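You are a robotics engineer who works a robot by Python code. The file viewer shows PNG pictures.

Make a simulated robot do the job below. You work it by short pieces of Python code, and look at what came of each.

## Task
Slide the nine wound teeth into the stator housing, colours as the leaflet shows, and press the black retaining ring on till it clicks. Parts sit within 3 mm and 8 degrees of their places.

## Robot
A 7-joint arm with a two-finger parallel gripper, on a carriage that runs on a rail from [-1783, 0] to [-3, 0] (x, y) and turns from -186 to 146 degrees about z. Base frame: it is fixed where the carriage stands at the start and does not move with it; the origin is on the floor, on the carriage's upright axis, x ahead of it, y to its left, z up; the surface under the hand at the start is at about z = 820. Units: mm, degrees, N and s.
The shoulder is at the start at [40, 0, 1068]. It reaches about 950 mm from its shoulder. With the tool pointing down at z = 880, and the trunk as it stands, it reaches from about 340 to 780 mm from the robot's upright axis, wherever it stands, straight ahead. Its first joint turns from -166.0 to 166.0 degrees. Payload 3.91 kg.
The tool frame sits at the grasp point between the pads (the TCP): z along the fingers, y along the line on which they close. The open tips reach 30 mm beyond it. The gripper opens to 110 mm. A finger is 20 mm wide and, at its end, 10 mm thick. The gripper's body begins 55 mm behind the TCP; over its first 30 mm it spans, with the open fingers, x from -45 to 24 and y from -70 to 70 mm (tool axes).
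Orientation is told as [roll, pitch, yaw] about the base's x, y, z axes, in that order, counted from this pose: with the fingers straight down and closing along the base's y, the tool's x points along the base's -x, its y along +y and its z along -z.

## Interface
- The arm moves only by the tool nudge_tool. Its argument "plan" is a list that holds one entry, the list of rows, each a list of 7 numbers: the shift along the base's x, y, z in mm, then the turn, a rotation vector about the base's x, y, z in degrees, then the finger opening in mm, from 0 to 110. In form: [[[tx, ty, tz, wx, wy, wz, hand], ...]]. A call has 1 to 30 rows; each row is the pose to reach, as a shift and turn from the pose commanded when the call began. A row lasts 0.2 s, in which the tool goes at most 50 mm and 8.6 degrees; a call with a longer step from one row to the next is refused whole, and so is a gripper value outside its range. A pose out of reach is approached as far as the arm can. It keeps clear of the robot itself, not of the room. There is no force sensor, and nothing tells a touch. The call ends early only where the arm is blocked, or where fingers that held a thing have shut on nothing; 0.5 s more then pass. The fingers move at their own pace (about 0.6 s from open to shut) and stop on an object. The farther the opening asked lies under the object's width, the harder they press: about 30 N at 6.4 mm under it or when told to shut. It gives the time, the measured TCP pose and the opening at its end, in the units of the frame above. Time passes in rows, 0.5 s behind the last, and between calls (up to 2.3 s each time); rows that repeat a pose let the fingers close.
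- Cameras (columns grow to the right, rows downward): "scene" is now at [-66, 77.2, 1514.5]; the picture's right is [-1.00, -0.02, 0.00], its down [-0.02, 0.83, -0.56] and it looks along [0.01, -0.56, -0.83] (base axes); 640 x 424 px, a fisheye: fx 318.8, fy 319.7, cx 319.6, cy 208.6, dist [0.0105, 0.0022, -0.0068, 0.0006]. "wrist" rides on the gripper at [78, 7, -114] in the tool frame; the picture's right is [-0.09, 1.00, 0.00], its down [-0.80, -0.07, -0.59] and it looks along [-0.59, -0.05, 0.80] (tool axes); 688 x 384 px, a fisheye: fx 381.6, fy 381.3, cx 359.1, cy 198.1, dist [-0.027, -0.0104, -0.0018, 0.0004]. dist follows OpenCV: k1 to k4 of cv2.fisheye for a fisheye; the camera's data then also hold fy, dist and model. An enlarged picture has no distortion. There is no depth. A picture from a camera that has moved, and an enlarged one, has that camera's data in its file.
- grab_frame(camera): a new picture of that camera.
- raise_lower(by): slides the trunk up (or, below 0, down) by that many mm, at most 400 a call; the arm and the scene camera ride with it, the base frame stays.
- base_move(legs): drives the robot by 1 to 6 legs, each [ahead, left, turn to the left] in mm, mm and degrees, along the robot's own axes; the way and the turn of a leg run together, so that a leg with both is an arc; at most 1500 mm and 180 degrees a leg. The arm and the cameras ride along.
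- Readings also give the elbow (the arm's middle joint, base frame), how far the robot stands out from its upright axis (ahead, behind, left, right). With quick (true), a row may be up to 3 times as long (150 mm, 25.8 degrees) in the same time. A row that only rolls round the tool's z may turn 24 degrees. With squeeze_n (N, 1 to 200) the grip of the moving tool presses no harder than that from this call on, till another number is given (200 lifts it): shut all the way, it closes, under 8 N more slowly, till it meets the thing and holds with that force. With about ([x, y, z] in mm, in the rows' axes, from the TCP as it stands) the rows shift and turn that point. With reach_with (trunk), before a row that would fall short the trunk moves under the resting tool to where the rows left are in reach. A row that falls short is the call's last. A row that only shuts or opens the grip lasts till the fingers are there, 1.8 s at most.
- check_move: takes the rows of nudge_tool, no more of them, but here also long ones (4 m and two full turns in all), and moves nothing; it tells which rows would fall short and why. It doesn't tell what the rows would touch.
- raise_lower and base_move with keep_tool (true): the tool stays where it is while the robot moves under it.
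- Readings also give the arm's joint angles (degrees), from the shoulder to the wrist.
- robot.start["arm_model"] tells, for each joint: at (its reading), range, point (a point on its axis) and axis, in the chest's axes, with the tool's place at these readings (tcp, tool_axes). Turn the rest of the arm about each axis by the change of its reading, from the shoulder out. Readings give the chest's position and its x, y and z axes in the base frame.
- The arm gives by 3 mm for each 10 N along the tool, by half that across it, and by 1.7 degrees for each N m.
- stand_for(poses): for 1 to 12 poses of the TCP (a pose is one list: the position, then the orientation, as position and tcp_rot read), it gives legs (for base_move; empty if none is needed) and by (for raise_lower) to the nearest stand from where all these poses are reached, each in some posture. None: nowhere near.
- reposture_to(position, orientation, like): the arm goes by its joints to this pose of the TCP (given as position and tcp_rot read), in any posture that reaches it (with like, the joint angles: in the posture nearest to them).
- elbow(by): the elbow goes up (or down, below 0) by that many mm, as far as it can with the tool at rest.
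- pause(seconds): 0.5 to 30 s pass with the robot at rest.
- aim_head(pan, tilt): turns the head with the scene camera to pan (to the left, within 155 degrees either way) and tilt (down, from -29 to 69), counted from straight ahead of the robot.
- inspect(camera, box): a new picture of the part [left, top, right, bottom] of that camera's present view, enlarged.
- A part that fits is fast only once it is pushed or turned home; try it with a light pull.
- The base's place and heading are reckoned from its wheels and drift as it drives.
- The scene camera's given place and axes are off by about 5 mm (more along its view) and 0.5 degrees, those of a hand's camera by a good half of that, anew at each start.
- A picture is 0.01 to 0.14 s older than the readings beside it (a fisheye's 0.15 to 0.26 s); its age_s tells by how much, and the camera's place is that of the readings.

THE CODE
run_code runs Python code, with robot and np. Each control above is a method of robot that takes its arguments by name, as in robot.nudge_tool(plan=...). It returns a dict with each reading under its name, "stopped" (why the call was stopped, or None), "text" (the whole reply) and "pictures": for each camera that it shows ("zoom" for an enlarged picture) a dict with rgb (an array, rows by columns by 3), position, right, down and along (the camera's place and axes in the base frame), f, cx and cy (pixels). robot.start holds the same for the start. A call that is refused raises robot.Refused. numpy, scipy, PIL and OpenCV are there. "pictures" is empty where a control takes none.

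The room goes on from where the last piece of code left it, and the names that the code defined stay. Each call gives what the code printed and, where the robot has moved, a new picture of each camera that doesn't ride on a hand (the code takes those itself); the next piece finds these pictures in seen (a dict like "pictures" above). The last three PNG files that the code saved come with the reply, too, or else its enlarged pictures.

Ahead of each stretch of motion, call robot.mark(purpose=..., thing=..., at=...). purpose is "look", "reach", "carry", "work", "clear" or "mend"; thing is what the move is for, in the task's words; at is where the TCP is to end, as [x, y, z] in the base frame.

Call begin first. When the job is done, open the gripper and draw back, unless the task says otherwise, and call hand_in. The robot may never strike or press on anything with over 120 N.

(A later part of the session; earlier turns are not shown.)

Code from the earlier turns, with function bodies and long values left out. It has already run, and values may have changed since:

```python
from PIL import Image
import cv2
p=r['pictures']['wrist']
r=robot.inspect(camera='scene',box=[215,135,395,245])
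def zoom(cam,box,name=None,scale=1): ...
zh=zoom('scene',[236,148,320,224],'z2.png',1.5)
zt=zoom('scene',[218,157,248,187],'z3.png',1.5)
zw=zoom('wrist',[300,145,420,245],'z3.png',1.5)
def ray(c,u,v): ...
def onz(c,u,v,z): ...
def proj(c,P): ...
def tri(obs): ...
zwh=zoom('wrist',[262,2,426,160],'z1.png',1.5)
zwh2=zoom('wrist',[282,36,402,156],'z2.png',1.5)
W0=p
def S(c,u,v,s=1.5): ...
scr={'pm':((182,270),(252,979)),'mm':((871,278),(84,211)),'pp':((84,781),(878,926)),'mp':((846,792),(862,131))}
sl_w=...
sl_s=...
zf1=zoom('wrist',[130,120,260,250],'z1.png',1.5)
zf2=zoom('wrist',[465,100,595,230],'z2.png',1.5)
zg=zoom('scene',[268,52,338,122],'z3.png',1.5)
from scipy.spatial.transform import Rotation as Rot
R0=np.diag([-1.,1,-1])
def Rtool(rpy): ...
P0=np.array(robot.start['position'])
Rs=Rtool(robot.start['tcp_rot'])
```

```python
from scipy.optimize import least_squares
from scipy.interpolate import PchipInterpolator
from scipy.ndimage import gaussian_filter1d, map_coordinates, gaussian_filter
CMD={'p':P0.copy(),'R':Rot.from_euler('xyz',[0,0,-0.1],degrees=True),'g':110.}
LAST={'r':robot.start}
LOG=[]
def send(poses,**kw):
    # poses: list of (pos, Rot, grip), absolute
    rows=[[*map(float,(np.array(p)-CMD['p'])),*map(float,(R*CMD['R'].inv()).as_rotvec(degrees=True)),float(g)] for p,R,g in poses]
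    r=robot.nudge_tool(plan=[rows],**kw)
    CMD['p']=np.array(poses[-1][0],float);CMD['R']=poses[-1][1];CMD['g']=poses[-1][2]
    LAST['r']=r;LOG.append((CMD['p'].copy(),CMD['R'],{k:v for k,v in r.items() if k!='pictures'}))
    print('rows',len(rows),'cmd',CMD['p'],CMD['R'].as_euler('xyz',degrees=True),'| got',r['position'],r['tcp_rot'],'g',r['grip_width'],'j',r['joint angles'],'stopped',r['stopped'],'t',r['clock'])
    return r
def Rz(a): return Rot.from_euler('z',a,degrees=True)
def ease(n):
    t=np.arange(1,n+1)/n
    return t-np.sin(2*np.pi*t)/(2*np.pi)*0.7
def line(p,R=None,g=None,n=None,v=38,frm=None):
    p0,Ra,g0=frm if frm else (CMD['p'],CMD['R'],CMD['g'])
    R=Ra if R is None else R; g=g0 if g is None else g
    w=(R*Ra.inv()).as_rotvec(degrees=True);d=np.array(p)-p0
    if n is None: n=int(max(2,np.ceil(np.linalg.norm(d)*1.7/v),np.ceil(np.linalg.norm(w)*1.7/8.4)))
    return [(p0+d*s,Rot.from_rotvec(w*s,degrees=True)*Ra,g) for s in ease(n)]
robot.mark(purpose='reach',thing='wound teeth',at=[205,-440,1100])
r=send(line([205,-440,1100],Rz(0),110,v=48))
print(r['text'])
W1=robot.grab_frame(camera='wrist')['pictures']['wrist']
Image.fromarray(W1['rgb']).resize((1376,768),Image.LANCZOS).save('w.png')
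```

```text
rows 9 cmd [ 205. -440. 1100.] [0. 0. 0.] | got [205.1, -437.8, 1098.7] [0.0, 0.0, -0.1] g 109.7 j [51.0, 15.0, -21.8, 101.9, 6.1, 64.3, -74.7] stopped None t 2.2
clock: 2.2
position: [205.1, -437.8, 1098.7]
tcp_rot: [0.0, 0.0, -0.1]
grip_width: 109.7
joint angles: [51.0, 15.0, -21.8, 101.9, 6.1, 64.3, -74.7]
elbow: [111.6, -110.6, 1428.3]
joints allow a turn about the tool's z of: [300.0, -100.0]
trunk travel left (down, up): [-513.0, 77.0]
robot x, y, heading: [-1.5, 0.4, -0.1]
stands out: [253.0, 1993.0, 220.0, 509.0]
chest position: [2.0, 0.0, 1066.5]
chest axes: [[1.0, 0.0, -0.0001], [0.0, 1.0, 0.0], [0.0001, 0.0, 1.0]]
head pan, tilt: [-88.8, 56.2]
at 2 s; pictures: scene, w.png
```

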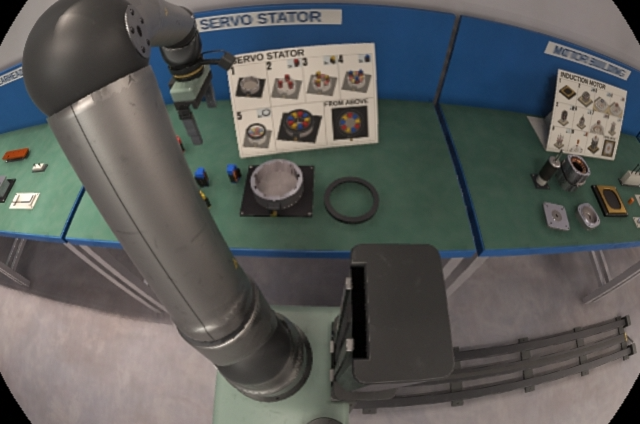

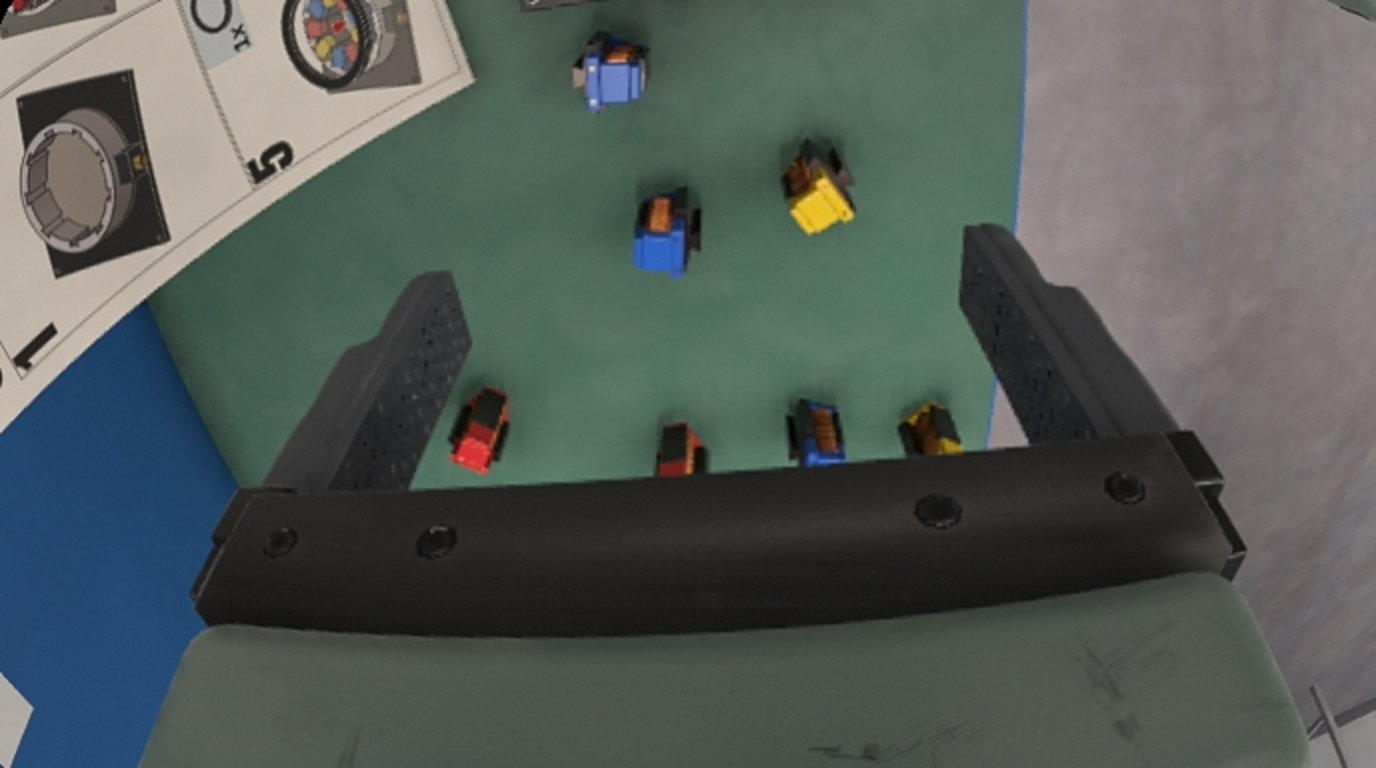

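```python
print({k:v for k,v in W1.items() if k!='rgb'})
def zc_(u,v,h=57,name=None,scale=1.5,cam='wrist'):
    W,H=(688,384) if cam=='wrist' else (640,424)
    return zoom(cam,[int(max(0,u-h)),int(max(0,v-h)),int(min(W,u+h)),int(min(H,v+h))],name,scale)
def crop(z,u,v,h,name,out=1000,gamma=0.6):
    im=z['rgb'];s=out/(2*h)
    M=np.array([[s,0,-(u-h)*s],[0,s,-(v-h)*s]])
    o=cv2.warpAffine(im,M,(out,out),flags=cv2.INTER_CUBIC)
    o=(255*(o/255.)**gamma).astype(np.uint8)
    c=dict(z);c['rgb']=o;c['f']=z['f']*s;c['cx']=(z['cx']-(u-h))*s;c['cy']=(z['cy']-(v-h))*s
    if name: Image.fromarray(o).save(name)
    return c
v1={}
for k,(u,v) in {'B1':(306,37),'B2':(333,116),'Y1':(409,94),'R1':(240,214),'R2':(340,226),'B3':(408,218),'Y2':(465,216)}.items():
    v1[k]=zc_(u,v,36)
    print(k,onz(W1,u,v,847),v1[k]['f'],v1[k]['position'])
c1=crop(v1['B1'],344,344,170,'z1.png');c2=crop(v1['B2'],344,344,170,'z2.png');c3=crop(v1['Y1'],344,344,170,'z3.png')
```

```text
{'position': array([ 128.2, -432.3, 1213.7]), 'right': array([0.09, 1.  , 0.  ]), 'down': array([ 0.8 , -0.07,  0.59]), 'along': array([ 0.59, -0.05, -0.8 ]), 'f': 381.6, 'cx': 359.1, 'cy': 198.1, 'fy': 381.3, 'dist': array([-0.03, -0.01, -0.  ,  0.  ]), 'model': 'fisheye', 'age_s': 0.218}
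B1 [ 201.14 -489.67  847.  ] 2566.5 [ 128.2 -432.3 1213.7]
B2 [ 289.17 -473.42  847.  ] 2566.5 [ 128.2 -432.3 1213.7]
Y1 [ 270.67 -393.12  847.  ] 2566.5 [ 128.2 -432.3 1213.7]
R1 [ 410.01 -609.59  847.  ] 2566.5 [ 128.2 -432.3 1213.7]
R2 [ 439.88 -483.45  847.  ] 2566.5 [ 128.2 -432.3 1213.7]
B3 [ 434.46 -397.22  847.  ] 2566.5 [ 128.2 -432.3 1213.7]
Y2 [ 438.39 -323.33  847.  ] 2566.5 [ 128.2 -432.3 1213.7]
at 2 s; pictures: z1.png, z2.png, z3.png
```

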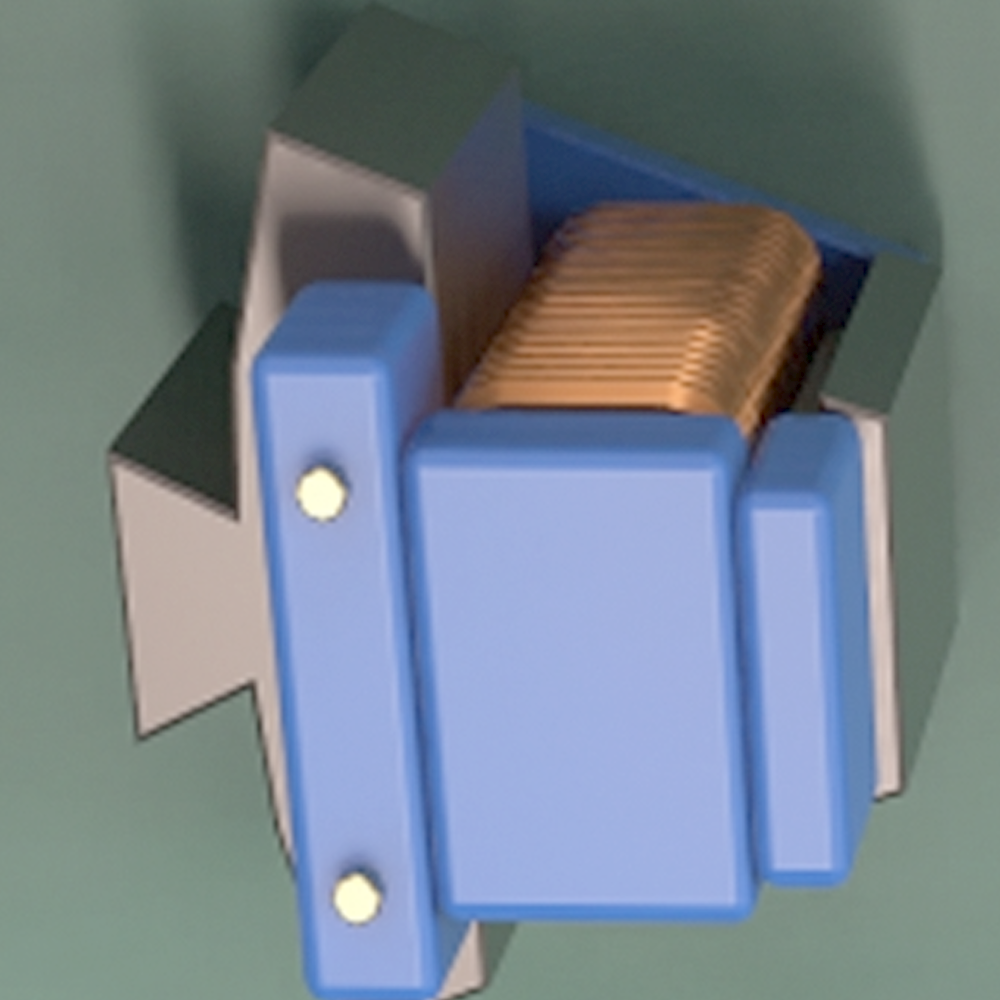

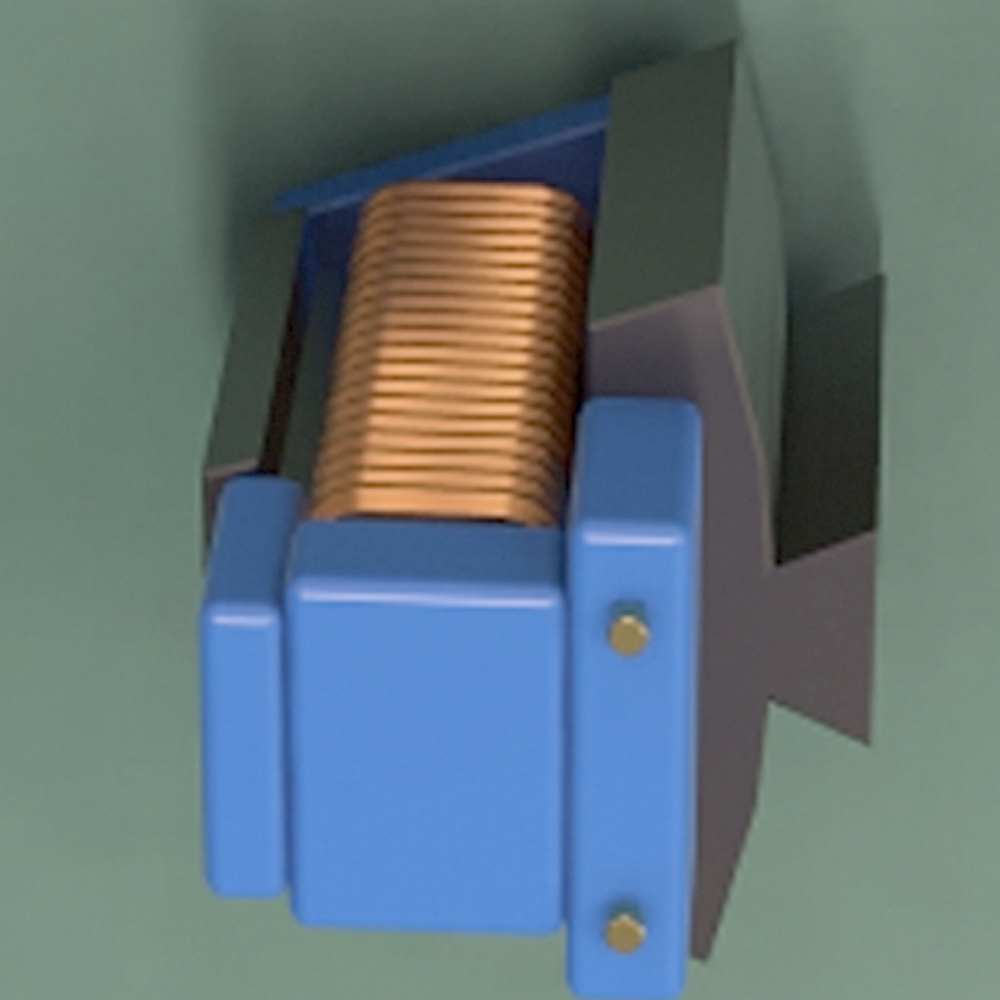

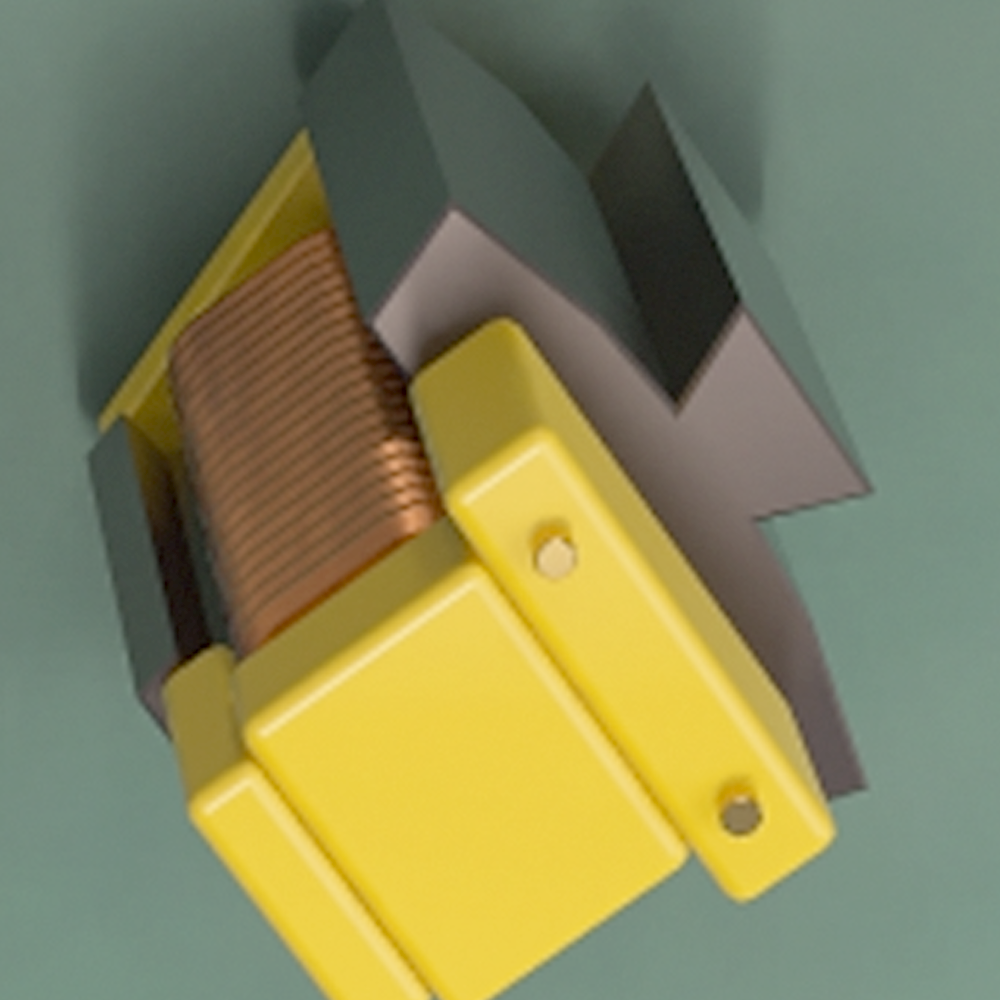

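```python
r=robot.grab_frame(camera='wrist');print(r['text'],r.keys());print({k:list(v) if hasattr(v,'shape') else v for k,v in r['pictures']['wrist'].items() if k!='rgb'})
d1=crop(zw,145,262,135,'z1.png');d3=crop(zw,540,455,135,'z2.png');d4=crop(zt,335,335,100,'z3.png')
```

```text
taken dict_keys(['stopped', 'text', 'taken', 'pictures'])
{'position': [np.float64(128.2), np.float64(-432.3), np.float64(1213.7)], 'right': [np.float64(0.0871), np.float64(0.9962), np.float64(0.0011)], 'down': [np.float64(0.8011), np.float64(-0.0707), np.float64(0.5943)], 'along': [np.float64(0.5921), np.float64(-0.0509), np.float64(-0.8042)], 'f': 381.6, 'cx': 359.1, 'cy': 198.1, 'fy': 381.3, 'dist': [np.float64(-0.027), np.float64(-0.0104), np.float64(-0.0018), np.float64(0.0004)], 'model': 'fisheye', 'age_s': 0.218}
at 2 s; pictures: z1.png, z2.png, z3.png
```

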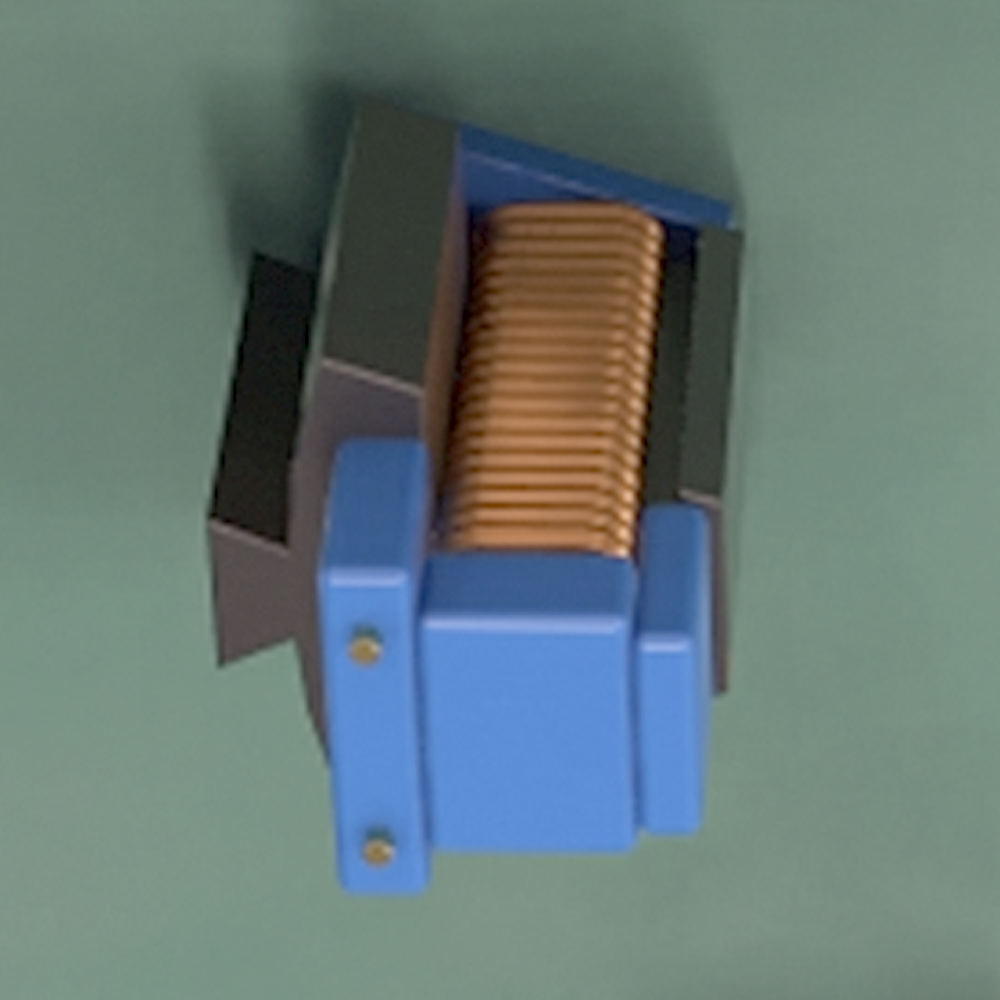

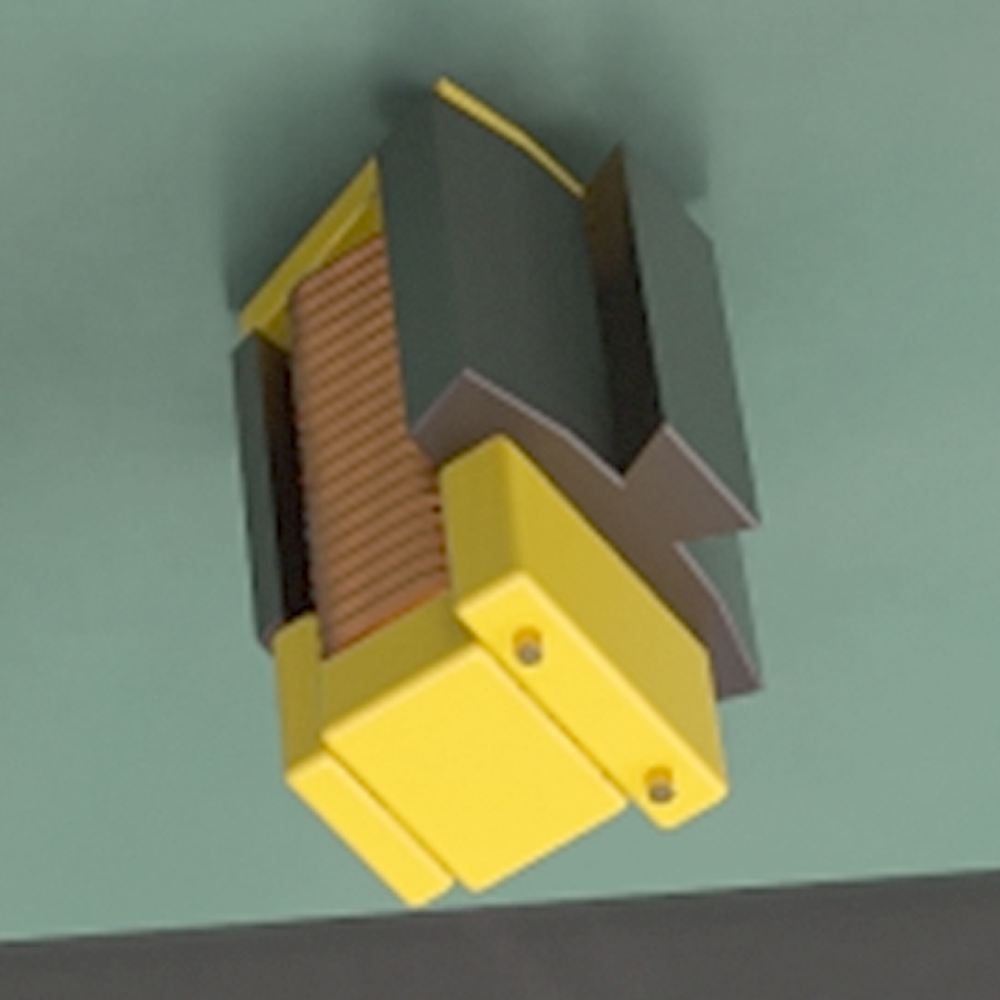

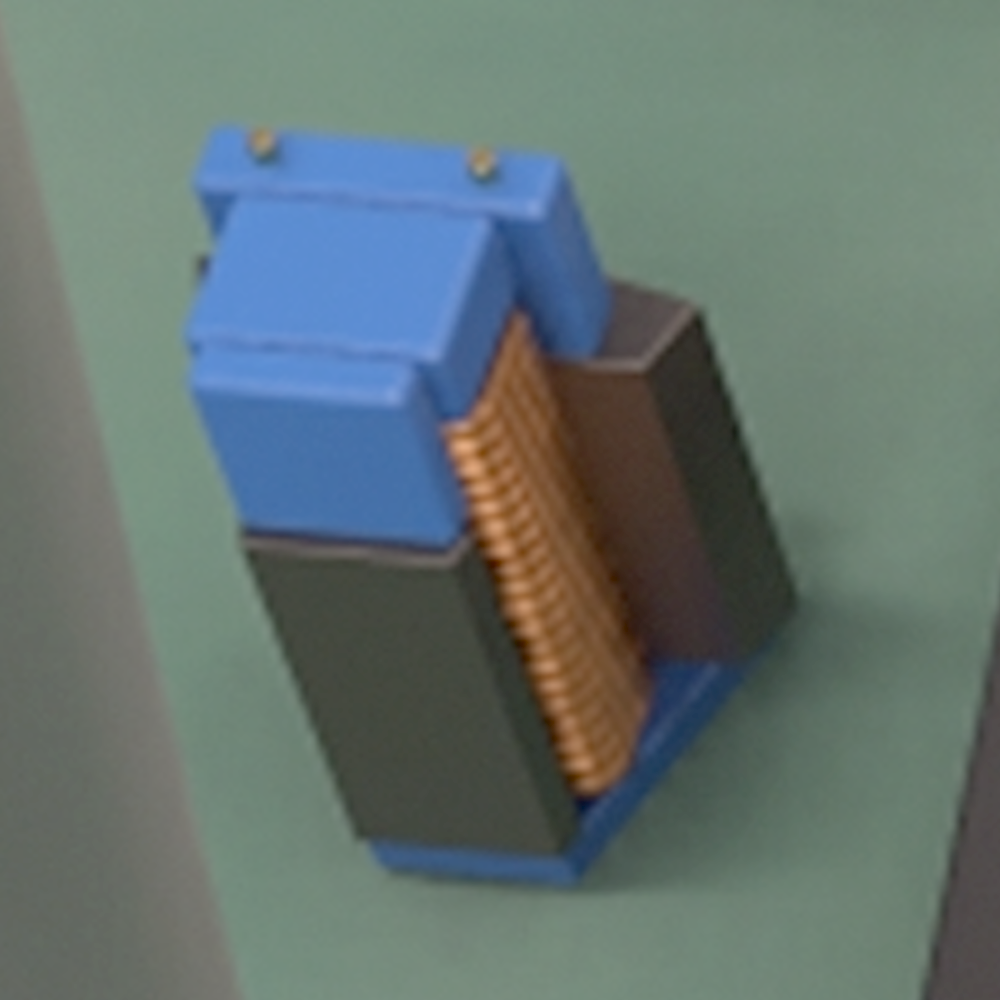

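```python
def camR(c):
    M=np.c_[c['right'],c['down'],c['along']];U,_,Vt=np.linalg.svd(M);return U@Vt
def adj(c,m):
    # m: shift (camera axes, mm) and turn (camera axes, deg)
    R=camR(c);o=dict(c);o['position']=np.array(c['position'])+R@m[:3]
    R=R@Rot.from_rotvec(m[3:6],degrees=True).as_matrix()
    o['right'],o['down'],o['along']=R.T;return o
obsT=[('B1',c1,1,{'Dt-':(109,453),'Dt+':(137,741),'Db-':(221,303),'Nt-':(238,520),'Nt+':(253,682),'Kt-':(268,127),'Kb-':(372,2),'Jt-':(428,194),'St-':(886,417),'St+':(902,793),'Sb-':(942,266),'Tt-':(819,394),'Jt+':(484,988),'Pp-':(321,493),'Pp+':(356,898)}),
('B1',d1,0,{'Dt-':(208,518),'Dt+':(218,668),'Db-':(254,252),'Nt-':(288,551),'Nt+':(294,638),'Kt-':(321,360),'Kb-':(360,100),'Jt-':(423,394),'St-':(723,502),'St+':(727,692),'Sb-':(743,233),'Tt-':(680,491),'Pp-':(365,650),'Pp+':(377,851)}),
('B1',d4,'s',{'Pp+':(261,141),'Pp-':(482,160),'Kt-':(702,309),'Jt-':(645,369),'St-':(455,559),'St+':(243,542),'Sb-':(561,856),'Sb+':(357,838),'Kb-':(798,603),'F0-':(577,888),'F0+':(378,870)}),
('Y1',c3,1,{'Dt+':(742,305),'Dt-':(875,491),'Db+':(650,81),'Nt+':(679,414),'Nt-':(752,521),'Kt+':(453,208),'Kt-':(868,788),'Jt+':(370,325),'Sb+':(87,456),'St+':(136,696),'Pp+':(556,556),'Pp-':(741,815),'F0+':(97,420)}),
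('Y1',d3,0,{'Dt+':(667,423),'Dt-':(762,527),'Db+':(622,144),'Db-':(711,240),'Nt+':(623,483),'Nt-':(676,542),'Kt+':(467,369),'Kt-':(763,686),'Jt+':(411,436),'Sb+':(232,352),'St+':(258,641),'Kb+':(436,92),'Pp+':(529,651),'Pp-':(661,791),'F0+':(241,318)}),
('B2',c2,1,{'Dt+':(877,529),'Dt-':(871,746),'Db+':(886,273),'Nt+':(774,568),'Nt-':(769,700),'Kt+':(720,285),'Kt-':(707,963),'Kb+':(736,40),'Jt+':(589,332),'St+':(204,473),'Pp+':(628,635),'Pp-':(625,934),'F0+':(277,194)})]
class Par:
    def __init__(s,d): s.k=list(d);s.sh=[np.size(d[k]) for k in s.k];s.x0=np.concatenate([np.ravel(np.array(d[k],float)) for k in s.k])
    def un(s,x):
        o={};i=0
        for k,n in zip(s.k,s.sh): o[k]=x[i:i+n] if n>1 else x[i];i+=n
        return o
# nominal camera in the tool frame
Rtc=Rs.T@camR(W0);print(Rtc, Rs.T@(W0['position']-P0))
Rb=Rtool(LAST['r']['tcp_rot']);print(Rb.T@camR(W1), Rb.T@(W1['position']-LAST['r']['position']))
par=Par({'D':[0,6],'N':[-5,3.4],'K':[-7,17],'J':[-13,15],'S':[-31,8],'T':[-28,9],'P':[-9,8],'F':[-30,8],'t':38,'b':2,'p':56,'z':820,
 'B1':[192,-502,-95],'B2':[280,-455,85],'Y1':[255,-380,120],'m':np.zeros(6),'v0':np.zeros(6),'v1':np.zeros(6),'s':np.zeros(6),
 'H':[66,-449,870,-90],'Hs':[60.5,6.7],'scr':[88.5,78,827]})
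def hpt(H,i,r,t,dz=0):
    a=np.radians(H[3]+40*i);return np.array([H[0]+r*np.cos(a)-t*np.sin(a),H[1]+r*np.sin(a)+t*np.cos(a),H[2]+dz])
def res(x):
    q=par.un(x);o=[]
    def C(c,v): return adj(c,q['s']) if v=='s' else adj(c,q['m']+q['v%d'%v])
    for t,c,v,pts in obsT:
        cc=C(c,v);T=q[t];R=Rz(T[2]).as_matrix()
        for n,uv in pts.items():
            l=np.array([q[n[0]][0],q[n[0]][1]*(1 if n[2]=='+' else -1),0 if n[1]=='0' else q[n[1]]])
            o+=list((proj(cc,R@l+[T[0],T[1],q['z']])[0]-uv)/2)
    for i in range(9):
        for j in range(2):
            P=hpt(q['H'],i,q['Hs'][0],q['Hs'][1]*(2*j-1))
            o+=list((proj(C(zh,'s'),P)[0]-S(zh,*sl_s[i][j])[1:])/.8)+list((proj(C(zwh2,0),P)[0]-S(zh,*sl_w[i][j])[1:])/.8)
    for z,s,pp in((zf1,-1,((873,448),(791,207))),(zf2,1,((96,476),(127,224)))):
        for xx,uv in zip((-10,10),pp):
            o+=list((proj(adj(z,q['m']),P0+Rs@np.array([xx,s*54.85,30]))[0]-S(z,*uv)[1:])/6)
    o+=[q['D'][0]*100]+list(q['m']/[3,3,3,.3,.3,.3])+list(q['s']/[5,5,8,.5,.5,.5])
    for v in('v0','v1'): o+=list(q[v]/[.5,.5,.5,.06,.06,.06])
    return np.array(o)
sol=least_squares(res,par.x0,loss='soft_l1');Q=par.un(sol.x)
for k in Q: print(k,np.round(Q[k],2))
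print(np.sqrt(np.mean(sol.fun**2)),sol.fun[-33:])
cc=adj(c1,Q['m']+Q['v1'])
def loc(P,T,z0): return Rz(-T[2]).apply(P-[T[0],T[1],z0])
cs=adj(d4,Q['s']);c0=adj(d1,Q['m']+Q['v0'])
for nm,a,b,c_ in [('bf in -',(384,372),(412,574),(541,214)),('mid front -',(722,462),(624,622),(438,357)),('ff -',(826,503),(693,641),(401,402))]:
    P,e=tri([(cc,*a),(c0,*b),(cs,*c_)]);print(nm,loc(P,Q['B1'],Q['z']),e)
for uv in [(252,370),(305,985)]: print(loc(onz(cc,*uv,Q['z']+53),Q['B1'],Q['z']))
for uv in [(860,430),(876,770),(310,281),(420,283)]: print(loc(onz(cc,*uv,Q['z']+Q['t']+.5),Q['B1'],Q['z']))
```

```text
[[-0.09 -0.8  -0.59]
 [ 1.   -0.07 -0.05]
 [-0.   -0.6   0.8 ]] [  77.81    7.16 -114.5 ]
[[-0.09 -0.8  -0.59]
 [ 1.   -0.07 -0.05]
 [-0.   -0.59  0.8 ]] [  76.91    5.37 -115.  ]
D [0.   6.02]
N [-5.43  3.46]
K [-8.34 18.89]
J [-14.89  16.44]
S [-34.5    7.88]
T [-31.63   8.74]
P [-12.13   8.15]
F [-33.73   7.57]
t 38.42
b 4.61
p 56.53
z 810.12
B1 [ 202.1  -505.76  -95.69]
B2 [ 297.43 -452.91   82.75]
Y1 [ 265.78 -374.59  123.12]
m [0.78 0.59 3.19 0.07 0.23 0.1 ]
v0 [ 0.09  0.06 -0.06  0.01  0.01 -0.03]
v1 [-0.11 -0.06  0.02 -0.01 -0.    0.03]
s [-3.5   4.65  4.31  0.14 -0.62 -0.05]
H [  71.05 -447.22  863.48  -89.74]
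Hs [62.45  6.84]
scr [115.49 -75.21 691.32]
0.8263261410533328 [ 0.41  0.17  0.12 -1.03 -0.28  0.83 -0.13  0.02  0.    0.26  0.2   1.06  0.22  0.78  0.34 -0.7   0.93  0.54  0.28 -1.23 -0.09  0.18  0.12 -0.12
  0.17  0.12 -0.57 -0.23 -0.12  0.04 -0.1  -0.01  0.5 ]
bf in - [-15.04 -12.68  54.64] [0.21, 0.29, 0.13]
mid front - [-28.89  -9.15  54.58] [0.02, 0.05, 0.06]
ff - [-33.26  -7.64  54.53] [0.06, 0.09, 0.03]
[ -9.11 -12.21  53.  ]
[-8.97 12.72 53.  ]
[-33.38  -7.4   38.92]
[-33.37   6.77  38.92]
[ -9.67 -13.13  38.92]
[-14.47 -13.1   38.92]
at 2 s; pictures: none, as the robot has not moved
```

```python
ims=[crop(v1[k],344,344,170,None,out=600) for k in('R1','R2','B3','Y2')]
Image.fromarray(np.vstack([np.hstack([ims[0]['rgb'],ims[1]['rgb']]),np.hstack([ims[2]['rgb'],ims[3]['rgb']])])).save('z1.png')
zl=zc_(160,30,50,'z2.png')
zl2=zc_(297,124,26,'z3.png',cam='scene')
```

```text
at 2 s; pictures: z1.png, z2.png, z3.png
```

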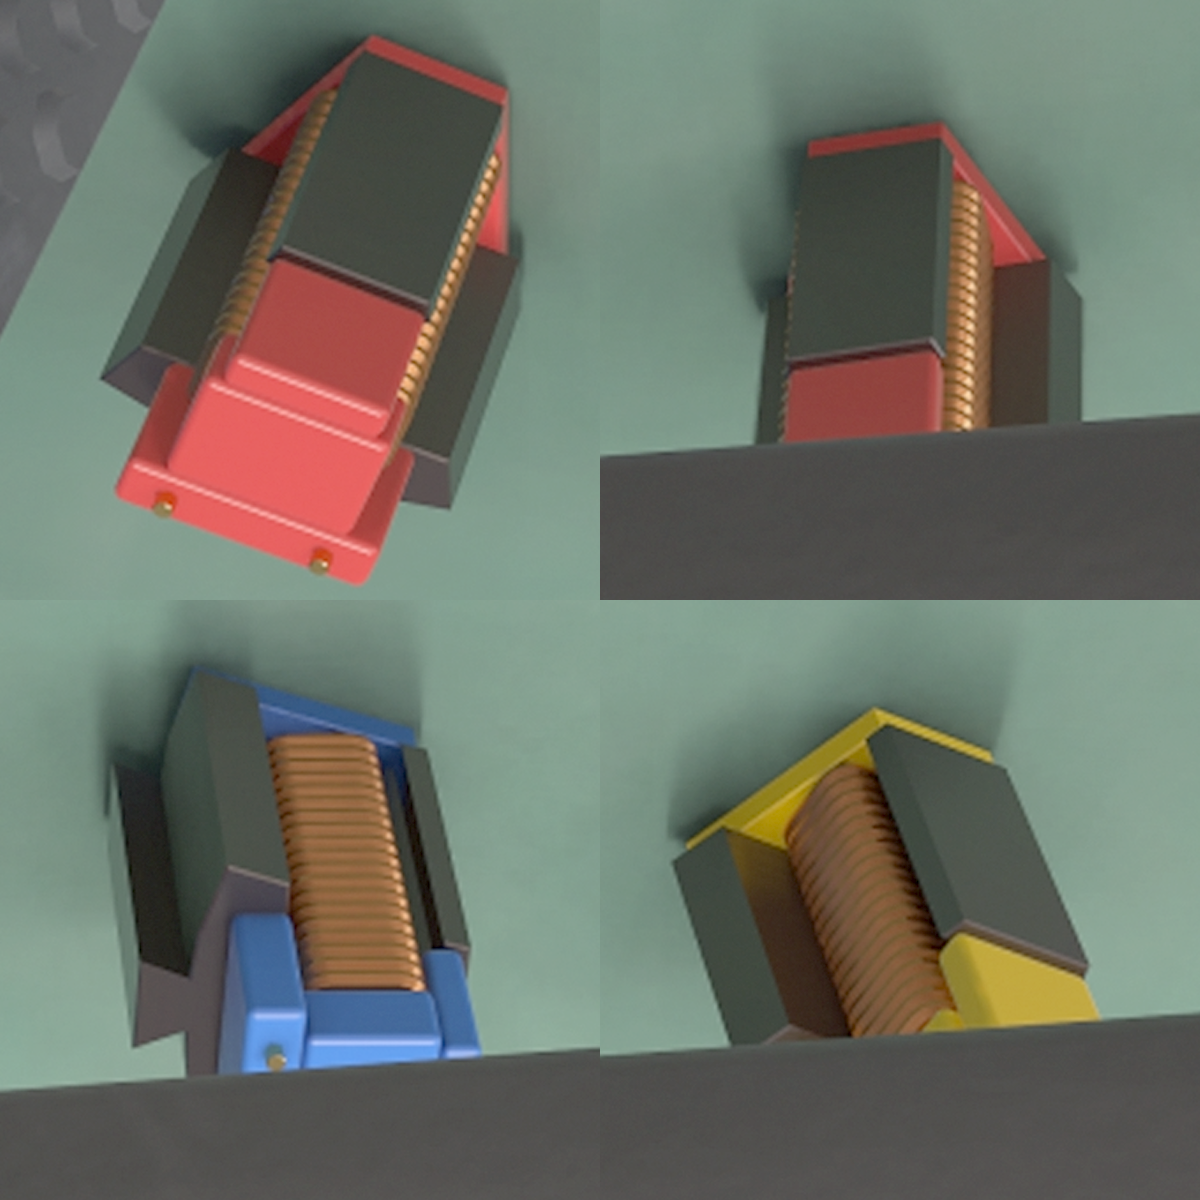

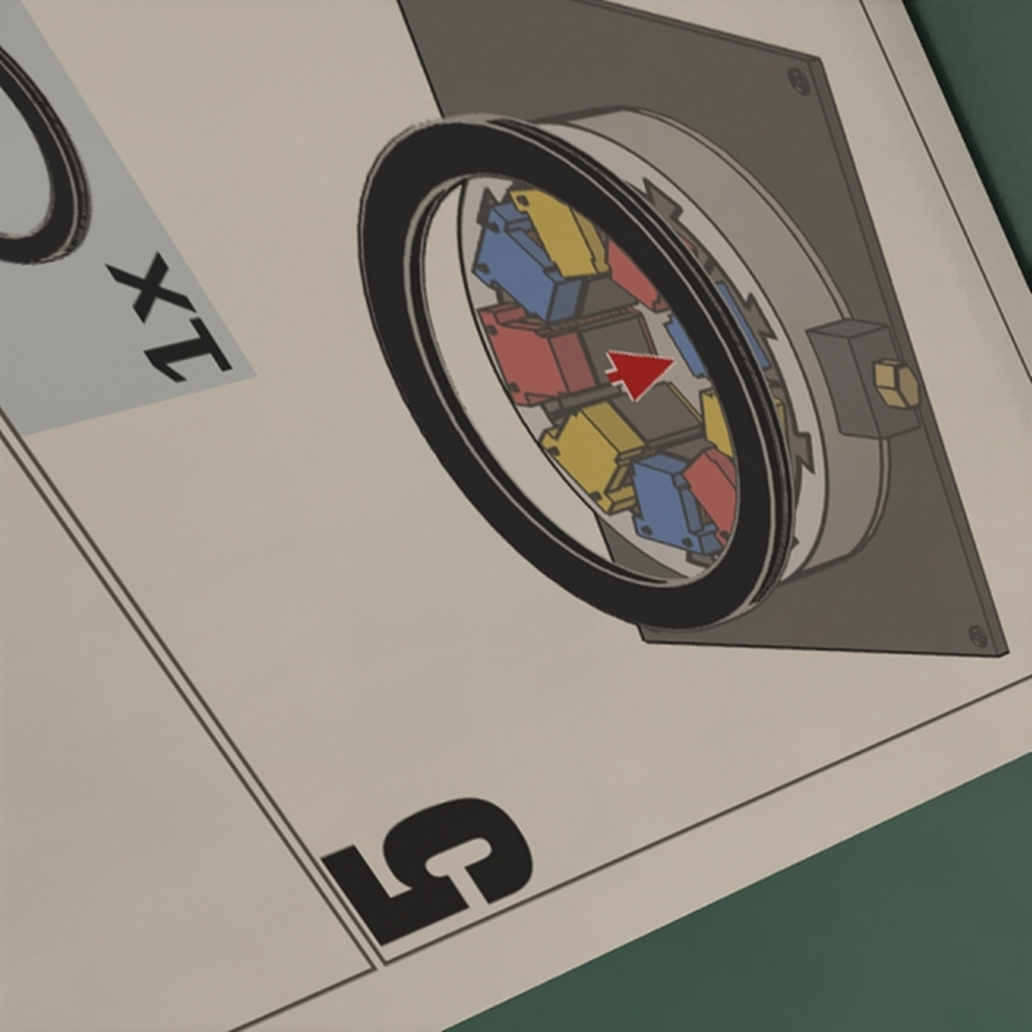

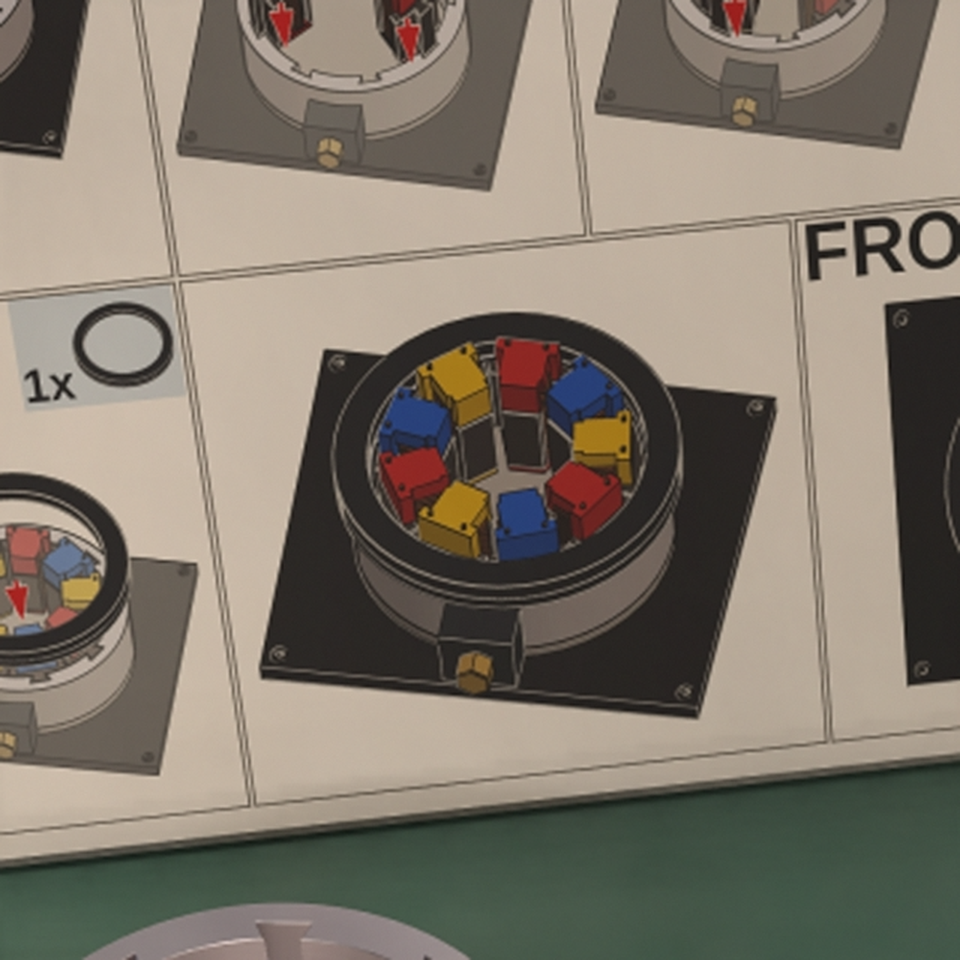

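```python
TM=dict(D=(0,6.02),N=(-5.43,3.46),K=(-8.34,18.89),J=(-14.89,16.44),S=(-34.5,7.88),T=(-31.63,8.74),M=(-6.0,9.7),t=38.42,b=4.61,top=54.8,cb=-9.1,cf=-33.6,sc=1.0)
def symp(pts):  # CCW polygon from +v points listed from outer to inner
    return np.array([(u,v) for u,v in pts]+[(u,-v) for u,v in pts[::-1]],float)
def tooth_prisms():
    m=TM
    L=[('dove',symp([m['D'],m['N']]),m['b'],m['t'],0),
       ('yoke',symp([m['N'],m['M'],m['K'],m['J']]),m['b'],m['t'],0),
       ('shoe',symp([m['T'],m['S']]),m['b'],m['t'],0),
       ('capb',symp([(m['cb'],13.1),(-15.3,13.1)]),m['t'],m['top'],.8),
       ('capm',symp([(-15.0,9.6),(-29.4,9.6)]),45,m['top'],.8),
       ('capf',symp([(-29.4,8.0),(m['cf'],8.0)]),m['t'],m['top'],.8),
       ('coil',symp([(-15.3,9.3),(-29,9.3)]),5,45,None),
       ('foot',symp([(-6.3,0.1),(-6.9,9.5),(-8.9,17.9),(-33.73,7.57)]),0,m['b'],None)]
    s=m['sc']
    return [(n,P*s,a*s,b*s,r) for n,P,a,b,r in L]
def planes(P,w0,w1):
    E=np.roll(P,-1,0)-P;N=np.c_[E[:,1],-E[:,0]];N/=np.linalg.norm(N,axis=1)[:,None]
    A=np.vstack([np.c_[N,np.zeros(len(N))],[0,0,1],[0,0,-1]]);b=np.r_[(N*P).sum(1),w1,-w0];return A,b
def xf(pl,R,t):
    A,b=pl;A2=A@R.T;return A2,b+A2@t
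def hidden(X,o,pls,eps=0.03):
    h=np.zeros(len(X),bool);D=o-X
    for A,b in pls:
        num=(b-eps)[None]-X@A.T;den=D@A.T
        with np.errstate(divide='ignore',invalid='ignore'): tt=num/den
        t1=np.min(np.where(den>1e-9,tt,1),1);t0=np.max(np.where(den<-1e-9,tt,0),1)
        h|=(np.maximum(t0,0)<np.minimum(t1,1))&~np.any((np.abs(den)<=1e-9)&(num<0),1)
    return h
def tooth_edges(ol,step=0.8):
    # ol: camera in the tooth frame
    X=[];T=[];G=[]
    for n,P,w0,w1,rad in tooth_prisms():
        if rad is None: continue
        A,_=planes(P,w0,w1);k=len(P)
        ed=[]
        for i in range(k):
            a,b=P[i],P[(i+1)%k]
            inner=(n in('dove','yoke') and abs(a[0]-b[0])<1e-6 and abs(a[0]-TM['N'][0]*TM['sc'])<1e-6)
            if not inner:
                ed.append((np.r_[a,w1],np.r_[b,w1],A[i],A[k]))
                if rad==0 and not(n=='yoke' and abs(a[0]-b[0])<1e-6): ed.append((np.r_[a,w0],np.r_[b,w0],A[i],A[k+1]))
            ed.append((np.r_[a,w0],np.r_[a,w1],A[i],A[(i-1)%k]))
        for a,b,n1,n2 in ed:
            v=ol-(a+b)/2;v/=np.linalg.norm(v);f1,f2=n1@v>0,n2@v>0
            if not(f1 or f2): continue
            if f1 and f2 and (rad>0 or n1@n2>.8): continue
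            L=np.linalg.norm(b-a);t=(b-a)/L
            off=0
            if rad>0:
                m_=np.cross(t,v);m_/=np.linalg.norm(m_);m_*=np.sign(m_@(n1+n2));off=rad*(m_-n1-n2)
            for s in np.arange(.5+rad,L-.5-rad,step): X.append(a+t*s+off);T.append(t);G.append(n)
    X=np.array(X);T=np.array(T);G=np.array(G)
    h=hidden(X,ol,[planes(P,a,b) for n,P,a,b,r in tooth_prisms()])
    return X[~h],T[~h],G[~h]
def prep(c):
    if 'L' not in c: c['L']=cv2.GaussianBlur(((c['rgb'].astype(np.float32)+2)/255)**0.5,(0,0),0.8)
    return c['L']
def search(c,cc,X,T,k,thr=0.006):
    L=prep(c);p=proj(cc,X);t=proj(cc,X+T*.1)-p;t/=np.linalg.norm(t,axis=1)[:,None];n=np.c_[-t[:,1],t[:,0]]
    ss=np.arange(-k-1,k+1.01,.5);g=p[:,None]+n[:,None]*ss[None,:,None]
    H,W=L.shape[:2];ok=(p[:,0]>k+2)&(p[:,0]<W-k-3)&(p[:,1]>k+2)&(p[:,1]<H-k-3)
    V=cv2.remap(L,g[...,0].astype(np.float32),g[...,1].astype(np.float32),cv2.INTER_CUBIC,borderMode=cv2.BORDER_REPLICATE)
    Gm=np.linalg.norm(V[:,2:]-V[:,:-2],axis=2);s=ss[1:-1]
    pk=np.zeros_like(Gm,bool);pk[:,1:-1]=(Gm[:,1:-1]>=Gm[:,2:])&(Gm[:,1:-1]>Gm[:,:-2])
    sc=np.where(pk,np.minimum(Gm,.05)*np.exp(-.5*(s/(k*.7))**2),0)
    i=np.clip(sc.argmax(1),1,len(s)-2);ar=np.arange(len(p));a,b,c_=Gm[ar,i-1],Gm[ar,i],Gm[ar,i+1]
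    d=s[i]+.5*np.clip(.5*(a-c_)/np.minimum(a-2*b+c_,-1e-9),-1,1)
    ok&=(b>thr)&(sc.max(1)>0)
    return ok,p+n*d[:,None],n,np.minimum(b/.03,1)
def pose6(x): return Rz(x[2]).as_matrix()@Rot.from_rotvec([x[4],x[5],0],degrees=True).as_matrix(),np.array([x[0],x[1],x[3]])
def edgefit(views,edgefn,x0,free,occ=[],ks=(12,8,5,3,2,2),prior=None,ret=False):
    # views: list of (picture, adjusted camera); x: x,y,yaw,z,tilt_u,tilt_v
    x=np.array(x0,float);free=list(free)
    for k in ks:
        R,t=pose6(x);Ms=[];tot=0
        for c,cc in views:
            o=np.array(cc['position']);X,T,G=edgefn(R.T@(o-t));Xw=X@R.T+t
            v=~hidden(Xw,o,occ,-0.5);X,T,G,Xw=X[v],T[v],G[v],Xw[v]
            if len(X)==0: continue
            ok,q,n,w=search(c,cc,Xw,T@R.T,k);tot+=len(X)
            Ms.append((cc,X[ok],q[ok],n[ok],w[ok],G[ok],c))
        def f(y):
            xx=x.copy();xx[free]=y;R,t=pose6(xx)
            o=[((proj(cc,X@R.T+t)-q)*n).sum(1)*w for cc,X,q,n,w,G,c in Ms if len(X)]
            if prior is not None: o.append(prior(xx))
            return np.concatenate(o)
        s=least_squares(f,x[free],loss='cauchy',f_scale=max(.6,k/4));x[free]=s.x
    info=dict(n=len(s.fun),med=round(float(np.median(np.abs(s.fun))),2),inl=round(float(np.mean(np.abs(s.fun)<1)),2))
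    return (x,info,Ms) if ret else (x,info)
def overlay(c,cc,items,name=None,center=None,h=344,out=1000,gamma=.6):
    u,v=(344,344) if center is None else proj(cc,center)[0]
    c2=dict(cc);c2['rgb']=c['rgb'];z=crop(c2,u,v,h,None,out,gamma);im=z['rgb'].copy()
    for edgefn,x,occ,col in items:
        R,t=pose6(x);o=np.array(cc['position']);X,T,G=edgefn(R.T@(o-t));Xw=X@R.T+t;Xw=Xw[~hidden(Xw,o,occ)]
        for p in proj(z,Xw):
            if abs(p).max()<5000: cv2.circle(im,(int(p[0]*16),int(p[1]*16)),20,col,-1,cv2.LINE_AA,4)
    if name: Image.fromarray(im).save(name)
    return im
MC=Q['m'].copy();ZT=Q['z']
def init2(cc,pts,z0=None):
    z0=ZT if z0 is None else z0
    def f(T):
        o=[]
        for n,uv in pts.items():
            l=np.array([Q[n[0]][0],Q[n[0]][1]*(1 if n[2]=='+' else -1),0 if n[1]=='0' else Q[n[1]]])*TM['sc']
            o+=list((Rz(T[2]).apply(l)+[T[0],T[1],z0]-onz(cc,*uv,z0+l[2]))[:2])
        return o
    s=min([least_squares(f,[300,-450,a]) for a in(0,120,-120)],key=lambda s:s.cost).x
    return np.array([s[0],s[1],(s[2]+180)%360-180,z0,0,0])
TP={k:np.r_[Q[k],ZT,0,0] for k in('B1','B2','Y1')}
TP['R1']=init2(adj(ims[0],MC),{'Pp-':(163,506),'Pp+':(320,565),'Kt-':(101,378),'Kt+':(451,509)})
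TP['R2']=init2(adj(ims[1],MC),{'St-':(190,361),'St+':(334,342),'Kb+':(483,298)})
TP['B3']=init2(adj(ims[2],MC),{'Dt-':(141,362),'Dt+':(133,448),'St-':(470,350)})
TP['Y2']=init2(adj(ims[3],MC),{'St-':(364,321),'St+':(488,367),'Kb-':(72,262)})
oo=[]
for k in TP:
    cc=adj(v1[k],MC+Q['v1'])
    TP[k],inf=edgefit([(v1[k],cc)],tooth_edges,TP[k],[0,1,2],ks=(6,4,3,2,2));print(k,TP[k],inf)
    oo.append(overlay(v1[k],cc,[(tooth_edges,TP[k],[],(0,255,255))],h=190,out=600))
Image.fromarray(np.vstack([np.hstack(oo[:2]),np.hstack(oo[2:4])])).save('z1.png')
```

```text
B1 [ 201.91 -505.59  -95.58  810.12    0.      0.  ] {'n': 378, 'med': 0.43, 'inl': 0.95}
B2 [ 297.23 -452.9    82.77  810.12    0.      0.  ] {'n': 402, 'med': 0.41, 'inl': 0.87}
Y1 [ 265.48 -374.71  123.36  810.12    0.      0.  ] {'n': 460, 'med': 0.31, 'inl': 0.91}
R1 [ 435.01 -619.96  -33.87  810.12    0.      0.  ] {'n': 477, 'med': 0.48, 'inl': 0.93}
R2 [ 479.61 -482.69    5.69  810.12    0.      0.  ] {'n': 315, 'med': 0.24, 'inl': 0.85}
B3 [ 446.83 -411.72  -95.42  810.12    0.      0.  ] {'n': 433, 'med': 0.33, 'inl': 0.91}
Y2 [ 475.81 -322.99  -29.06  810.12    0.      0.  ] {'n': 273, 'med': 0.28, 'inl': 0.99}
at 2 s; pictures: z1.png
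```

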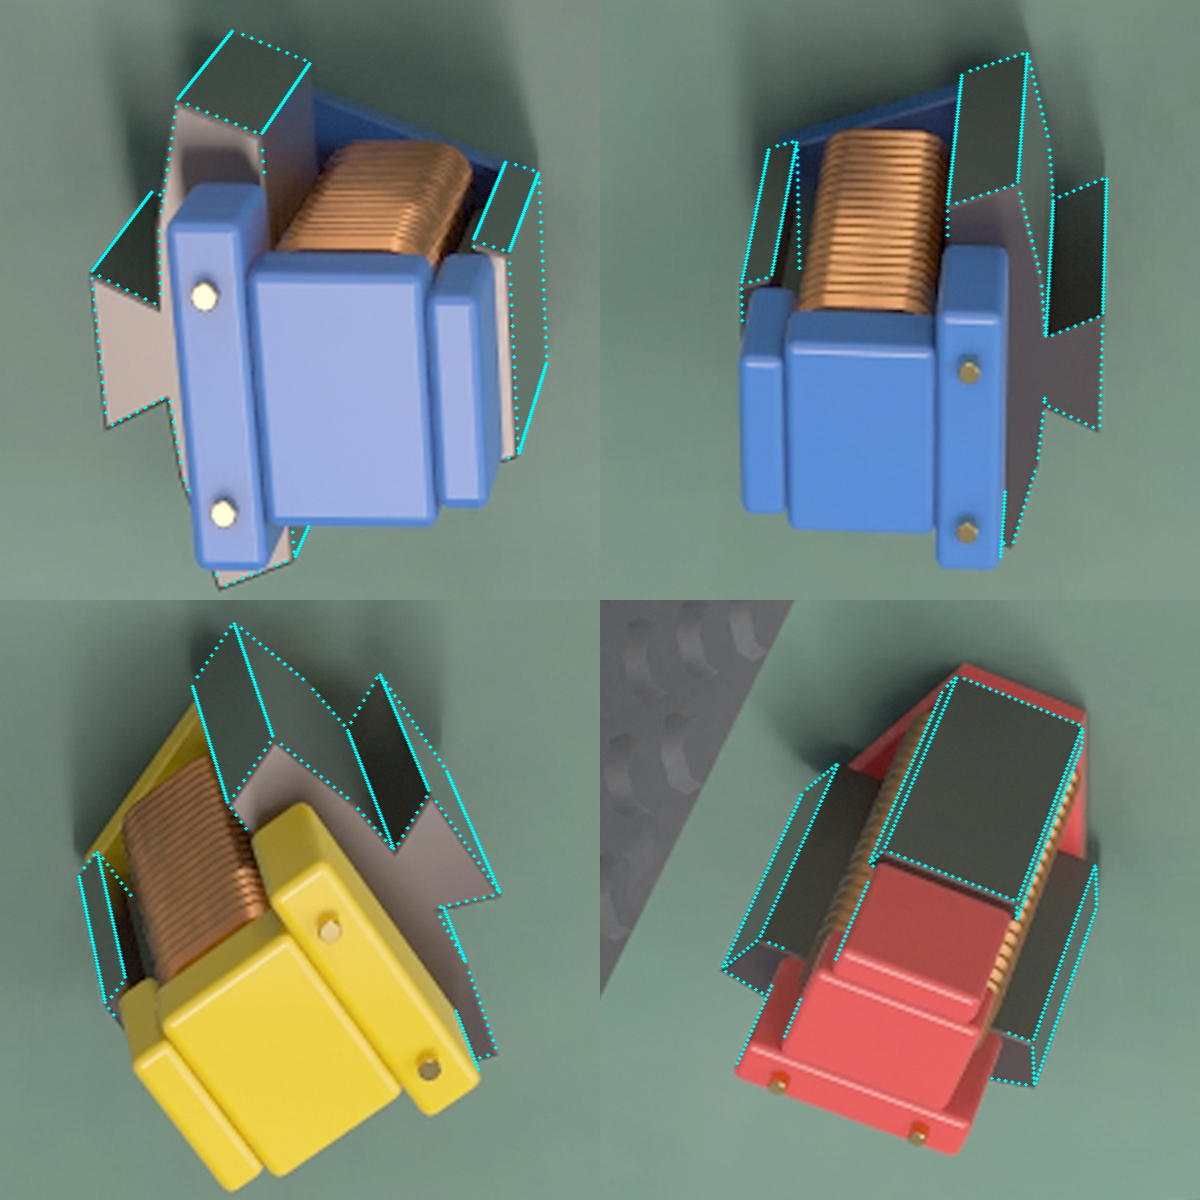

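```python
import inspect as _i
def tooth_edges(ol,step=0.8):
    X=[];T=[];G=[];PR=tooth_prisms()
    for n,P,w0,w1,rad in PR:
        if rad is None: continue
        A,_=planes(P,w0,w1);k=len(P);ed=[]
        for i in range(k):
            a,b=P[i],P[(i+1)%k]
            inner=(n in('dove','yoke') and abs(a[0]-b[0])<1e-6 and abs(a[0]-TM['N'][0]*TM['sc'])<1e-6)
            if not inner:
                ed.append((np.r_[a,w1],np.r_[b,w1],A[i],A[k]))
                if rad==0 and not(n=='yoke' and abs(a[0]-b[0])<1e-6): ed.append((np.r_[a,w0],np.r_[b,w0],A[i],A[k+1]))
            ed.append((np.r_[a,w0],np.r_[a,w1],A[i],A[(i-1)%k]))
        for a,b,n1,n2 in ed:
            v=ol-(a+b)/2;v/=np.linalg.norm(v);f1,f2=n1@v>0,n2@v>0
            if not(f1 or f2): continue
            if f1 and f2 and (rad>0 or n1@n2>.8): continue
            L=np.linalg.norm(b-a);t=(b-a)/L;off=0
            if rad>0:
                m_=np.cross(t,v);m_/=np.linalg.norm(m_);m_*=np.sign(m_@(n1+n2));off=rad*(m_-n1-n2)
            for s in np.arange(.5+rad,L-.5-rad,step): X.append(a+t*s+off);T.append(t);G.append(n)
    X=np.array(X);T=np.array(T);G=np.array(G);h=np.zeros(len(X),bool)
    for n,P,a,b,r in PR: h|=hidden(X,ol,[planes(P,a,b)])&(G!=n)
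    return X[~h],T[~h],G[~h]
def gc(T): return (pose6(T)[0]@np.array([(TM['cb']+TM['cf'])/2*TM['sc'],0,0])+pose6(T)[1])[:2]
def chk(poses):
    rows=[[*map(float,(np.array(p)-CMD['p'])),*map(float,(R*CMD['R'].inv()).as_rotvec(degrees=True)),float(g)] for p,R,g in poses]
    print(robot.check_move(plan=[rows])['text'])
g=gc(TP['R2']);tg=[g[0]-2,g[1],945];psi=TP['R2'][2]-90
ps=line(tg,Rz(psi),50);chk(ps);print(len(ps))
```

```text
every row is in reach
18
at 2 s; pictures: scene
```

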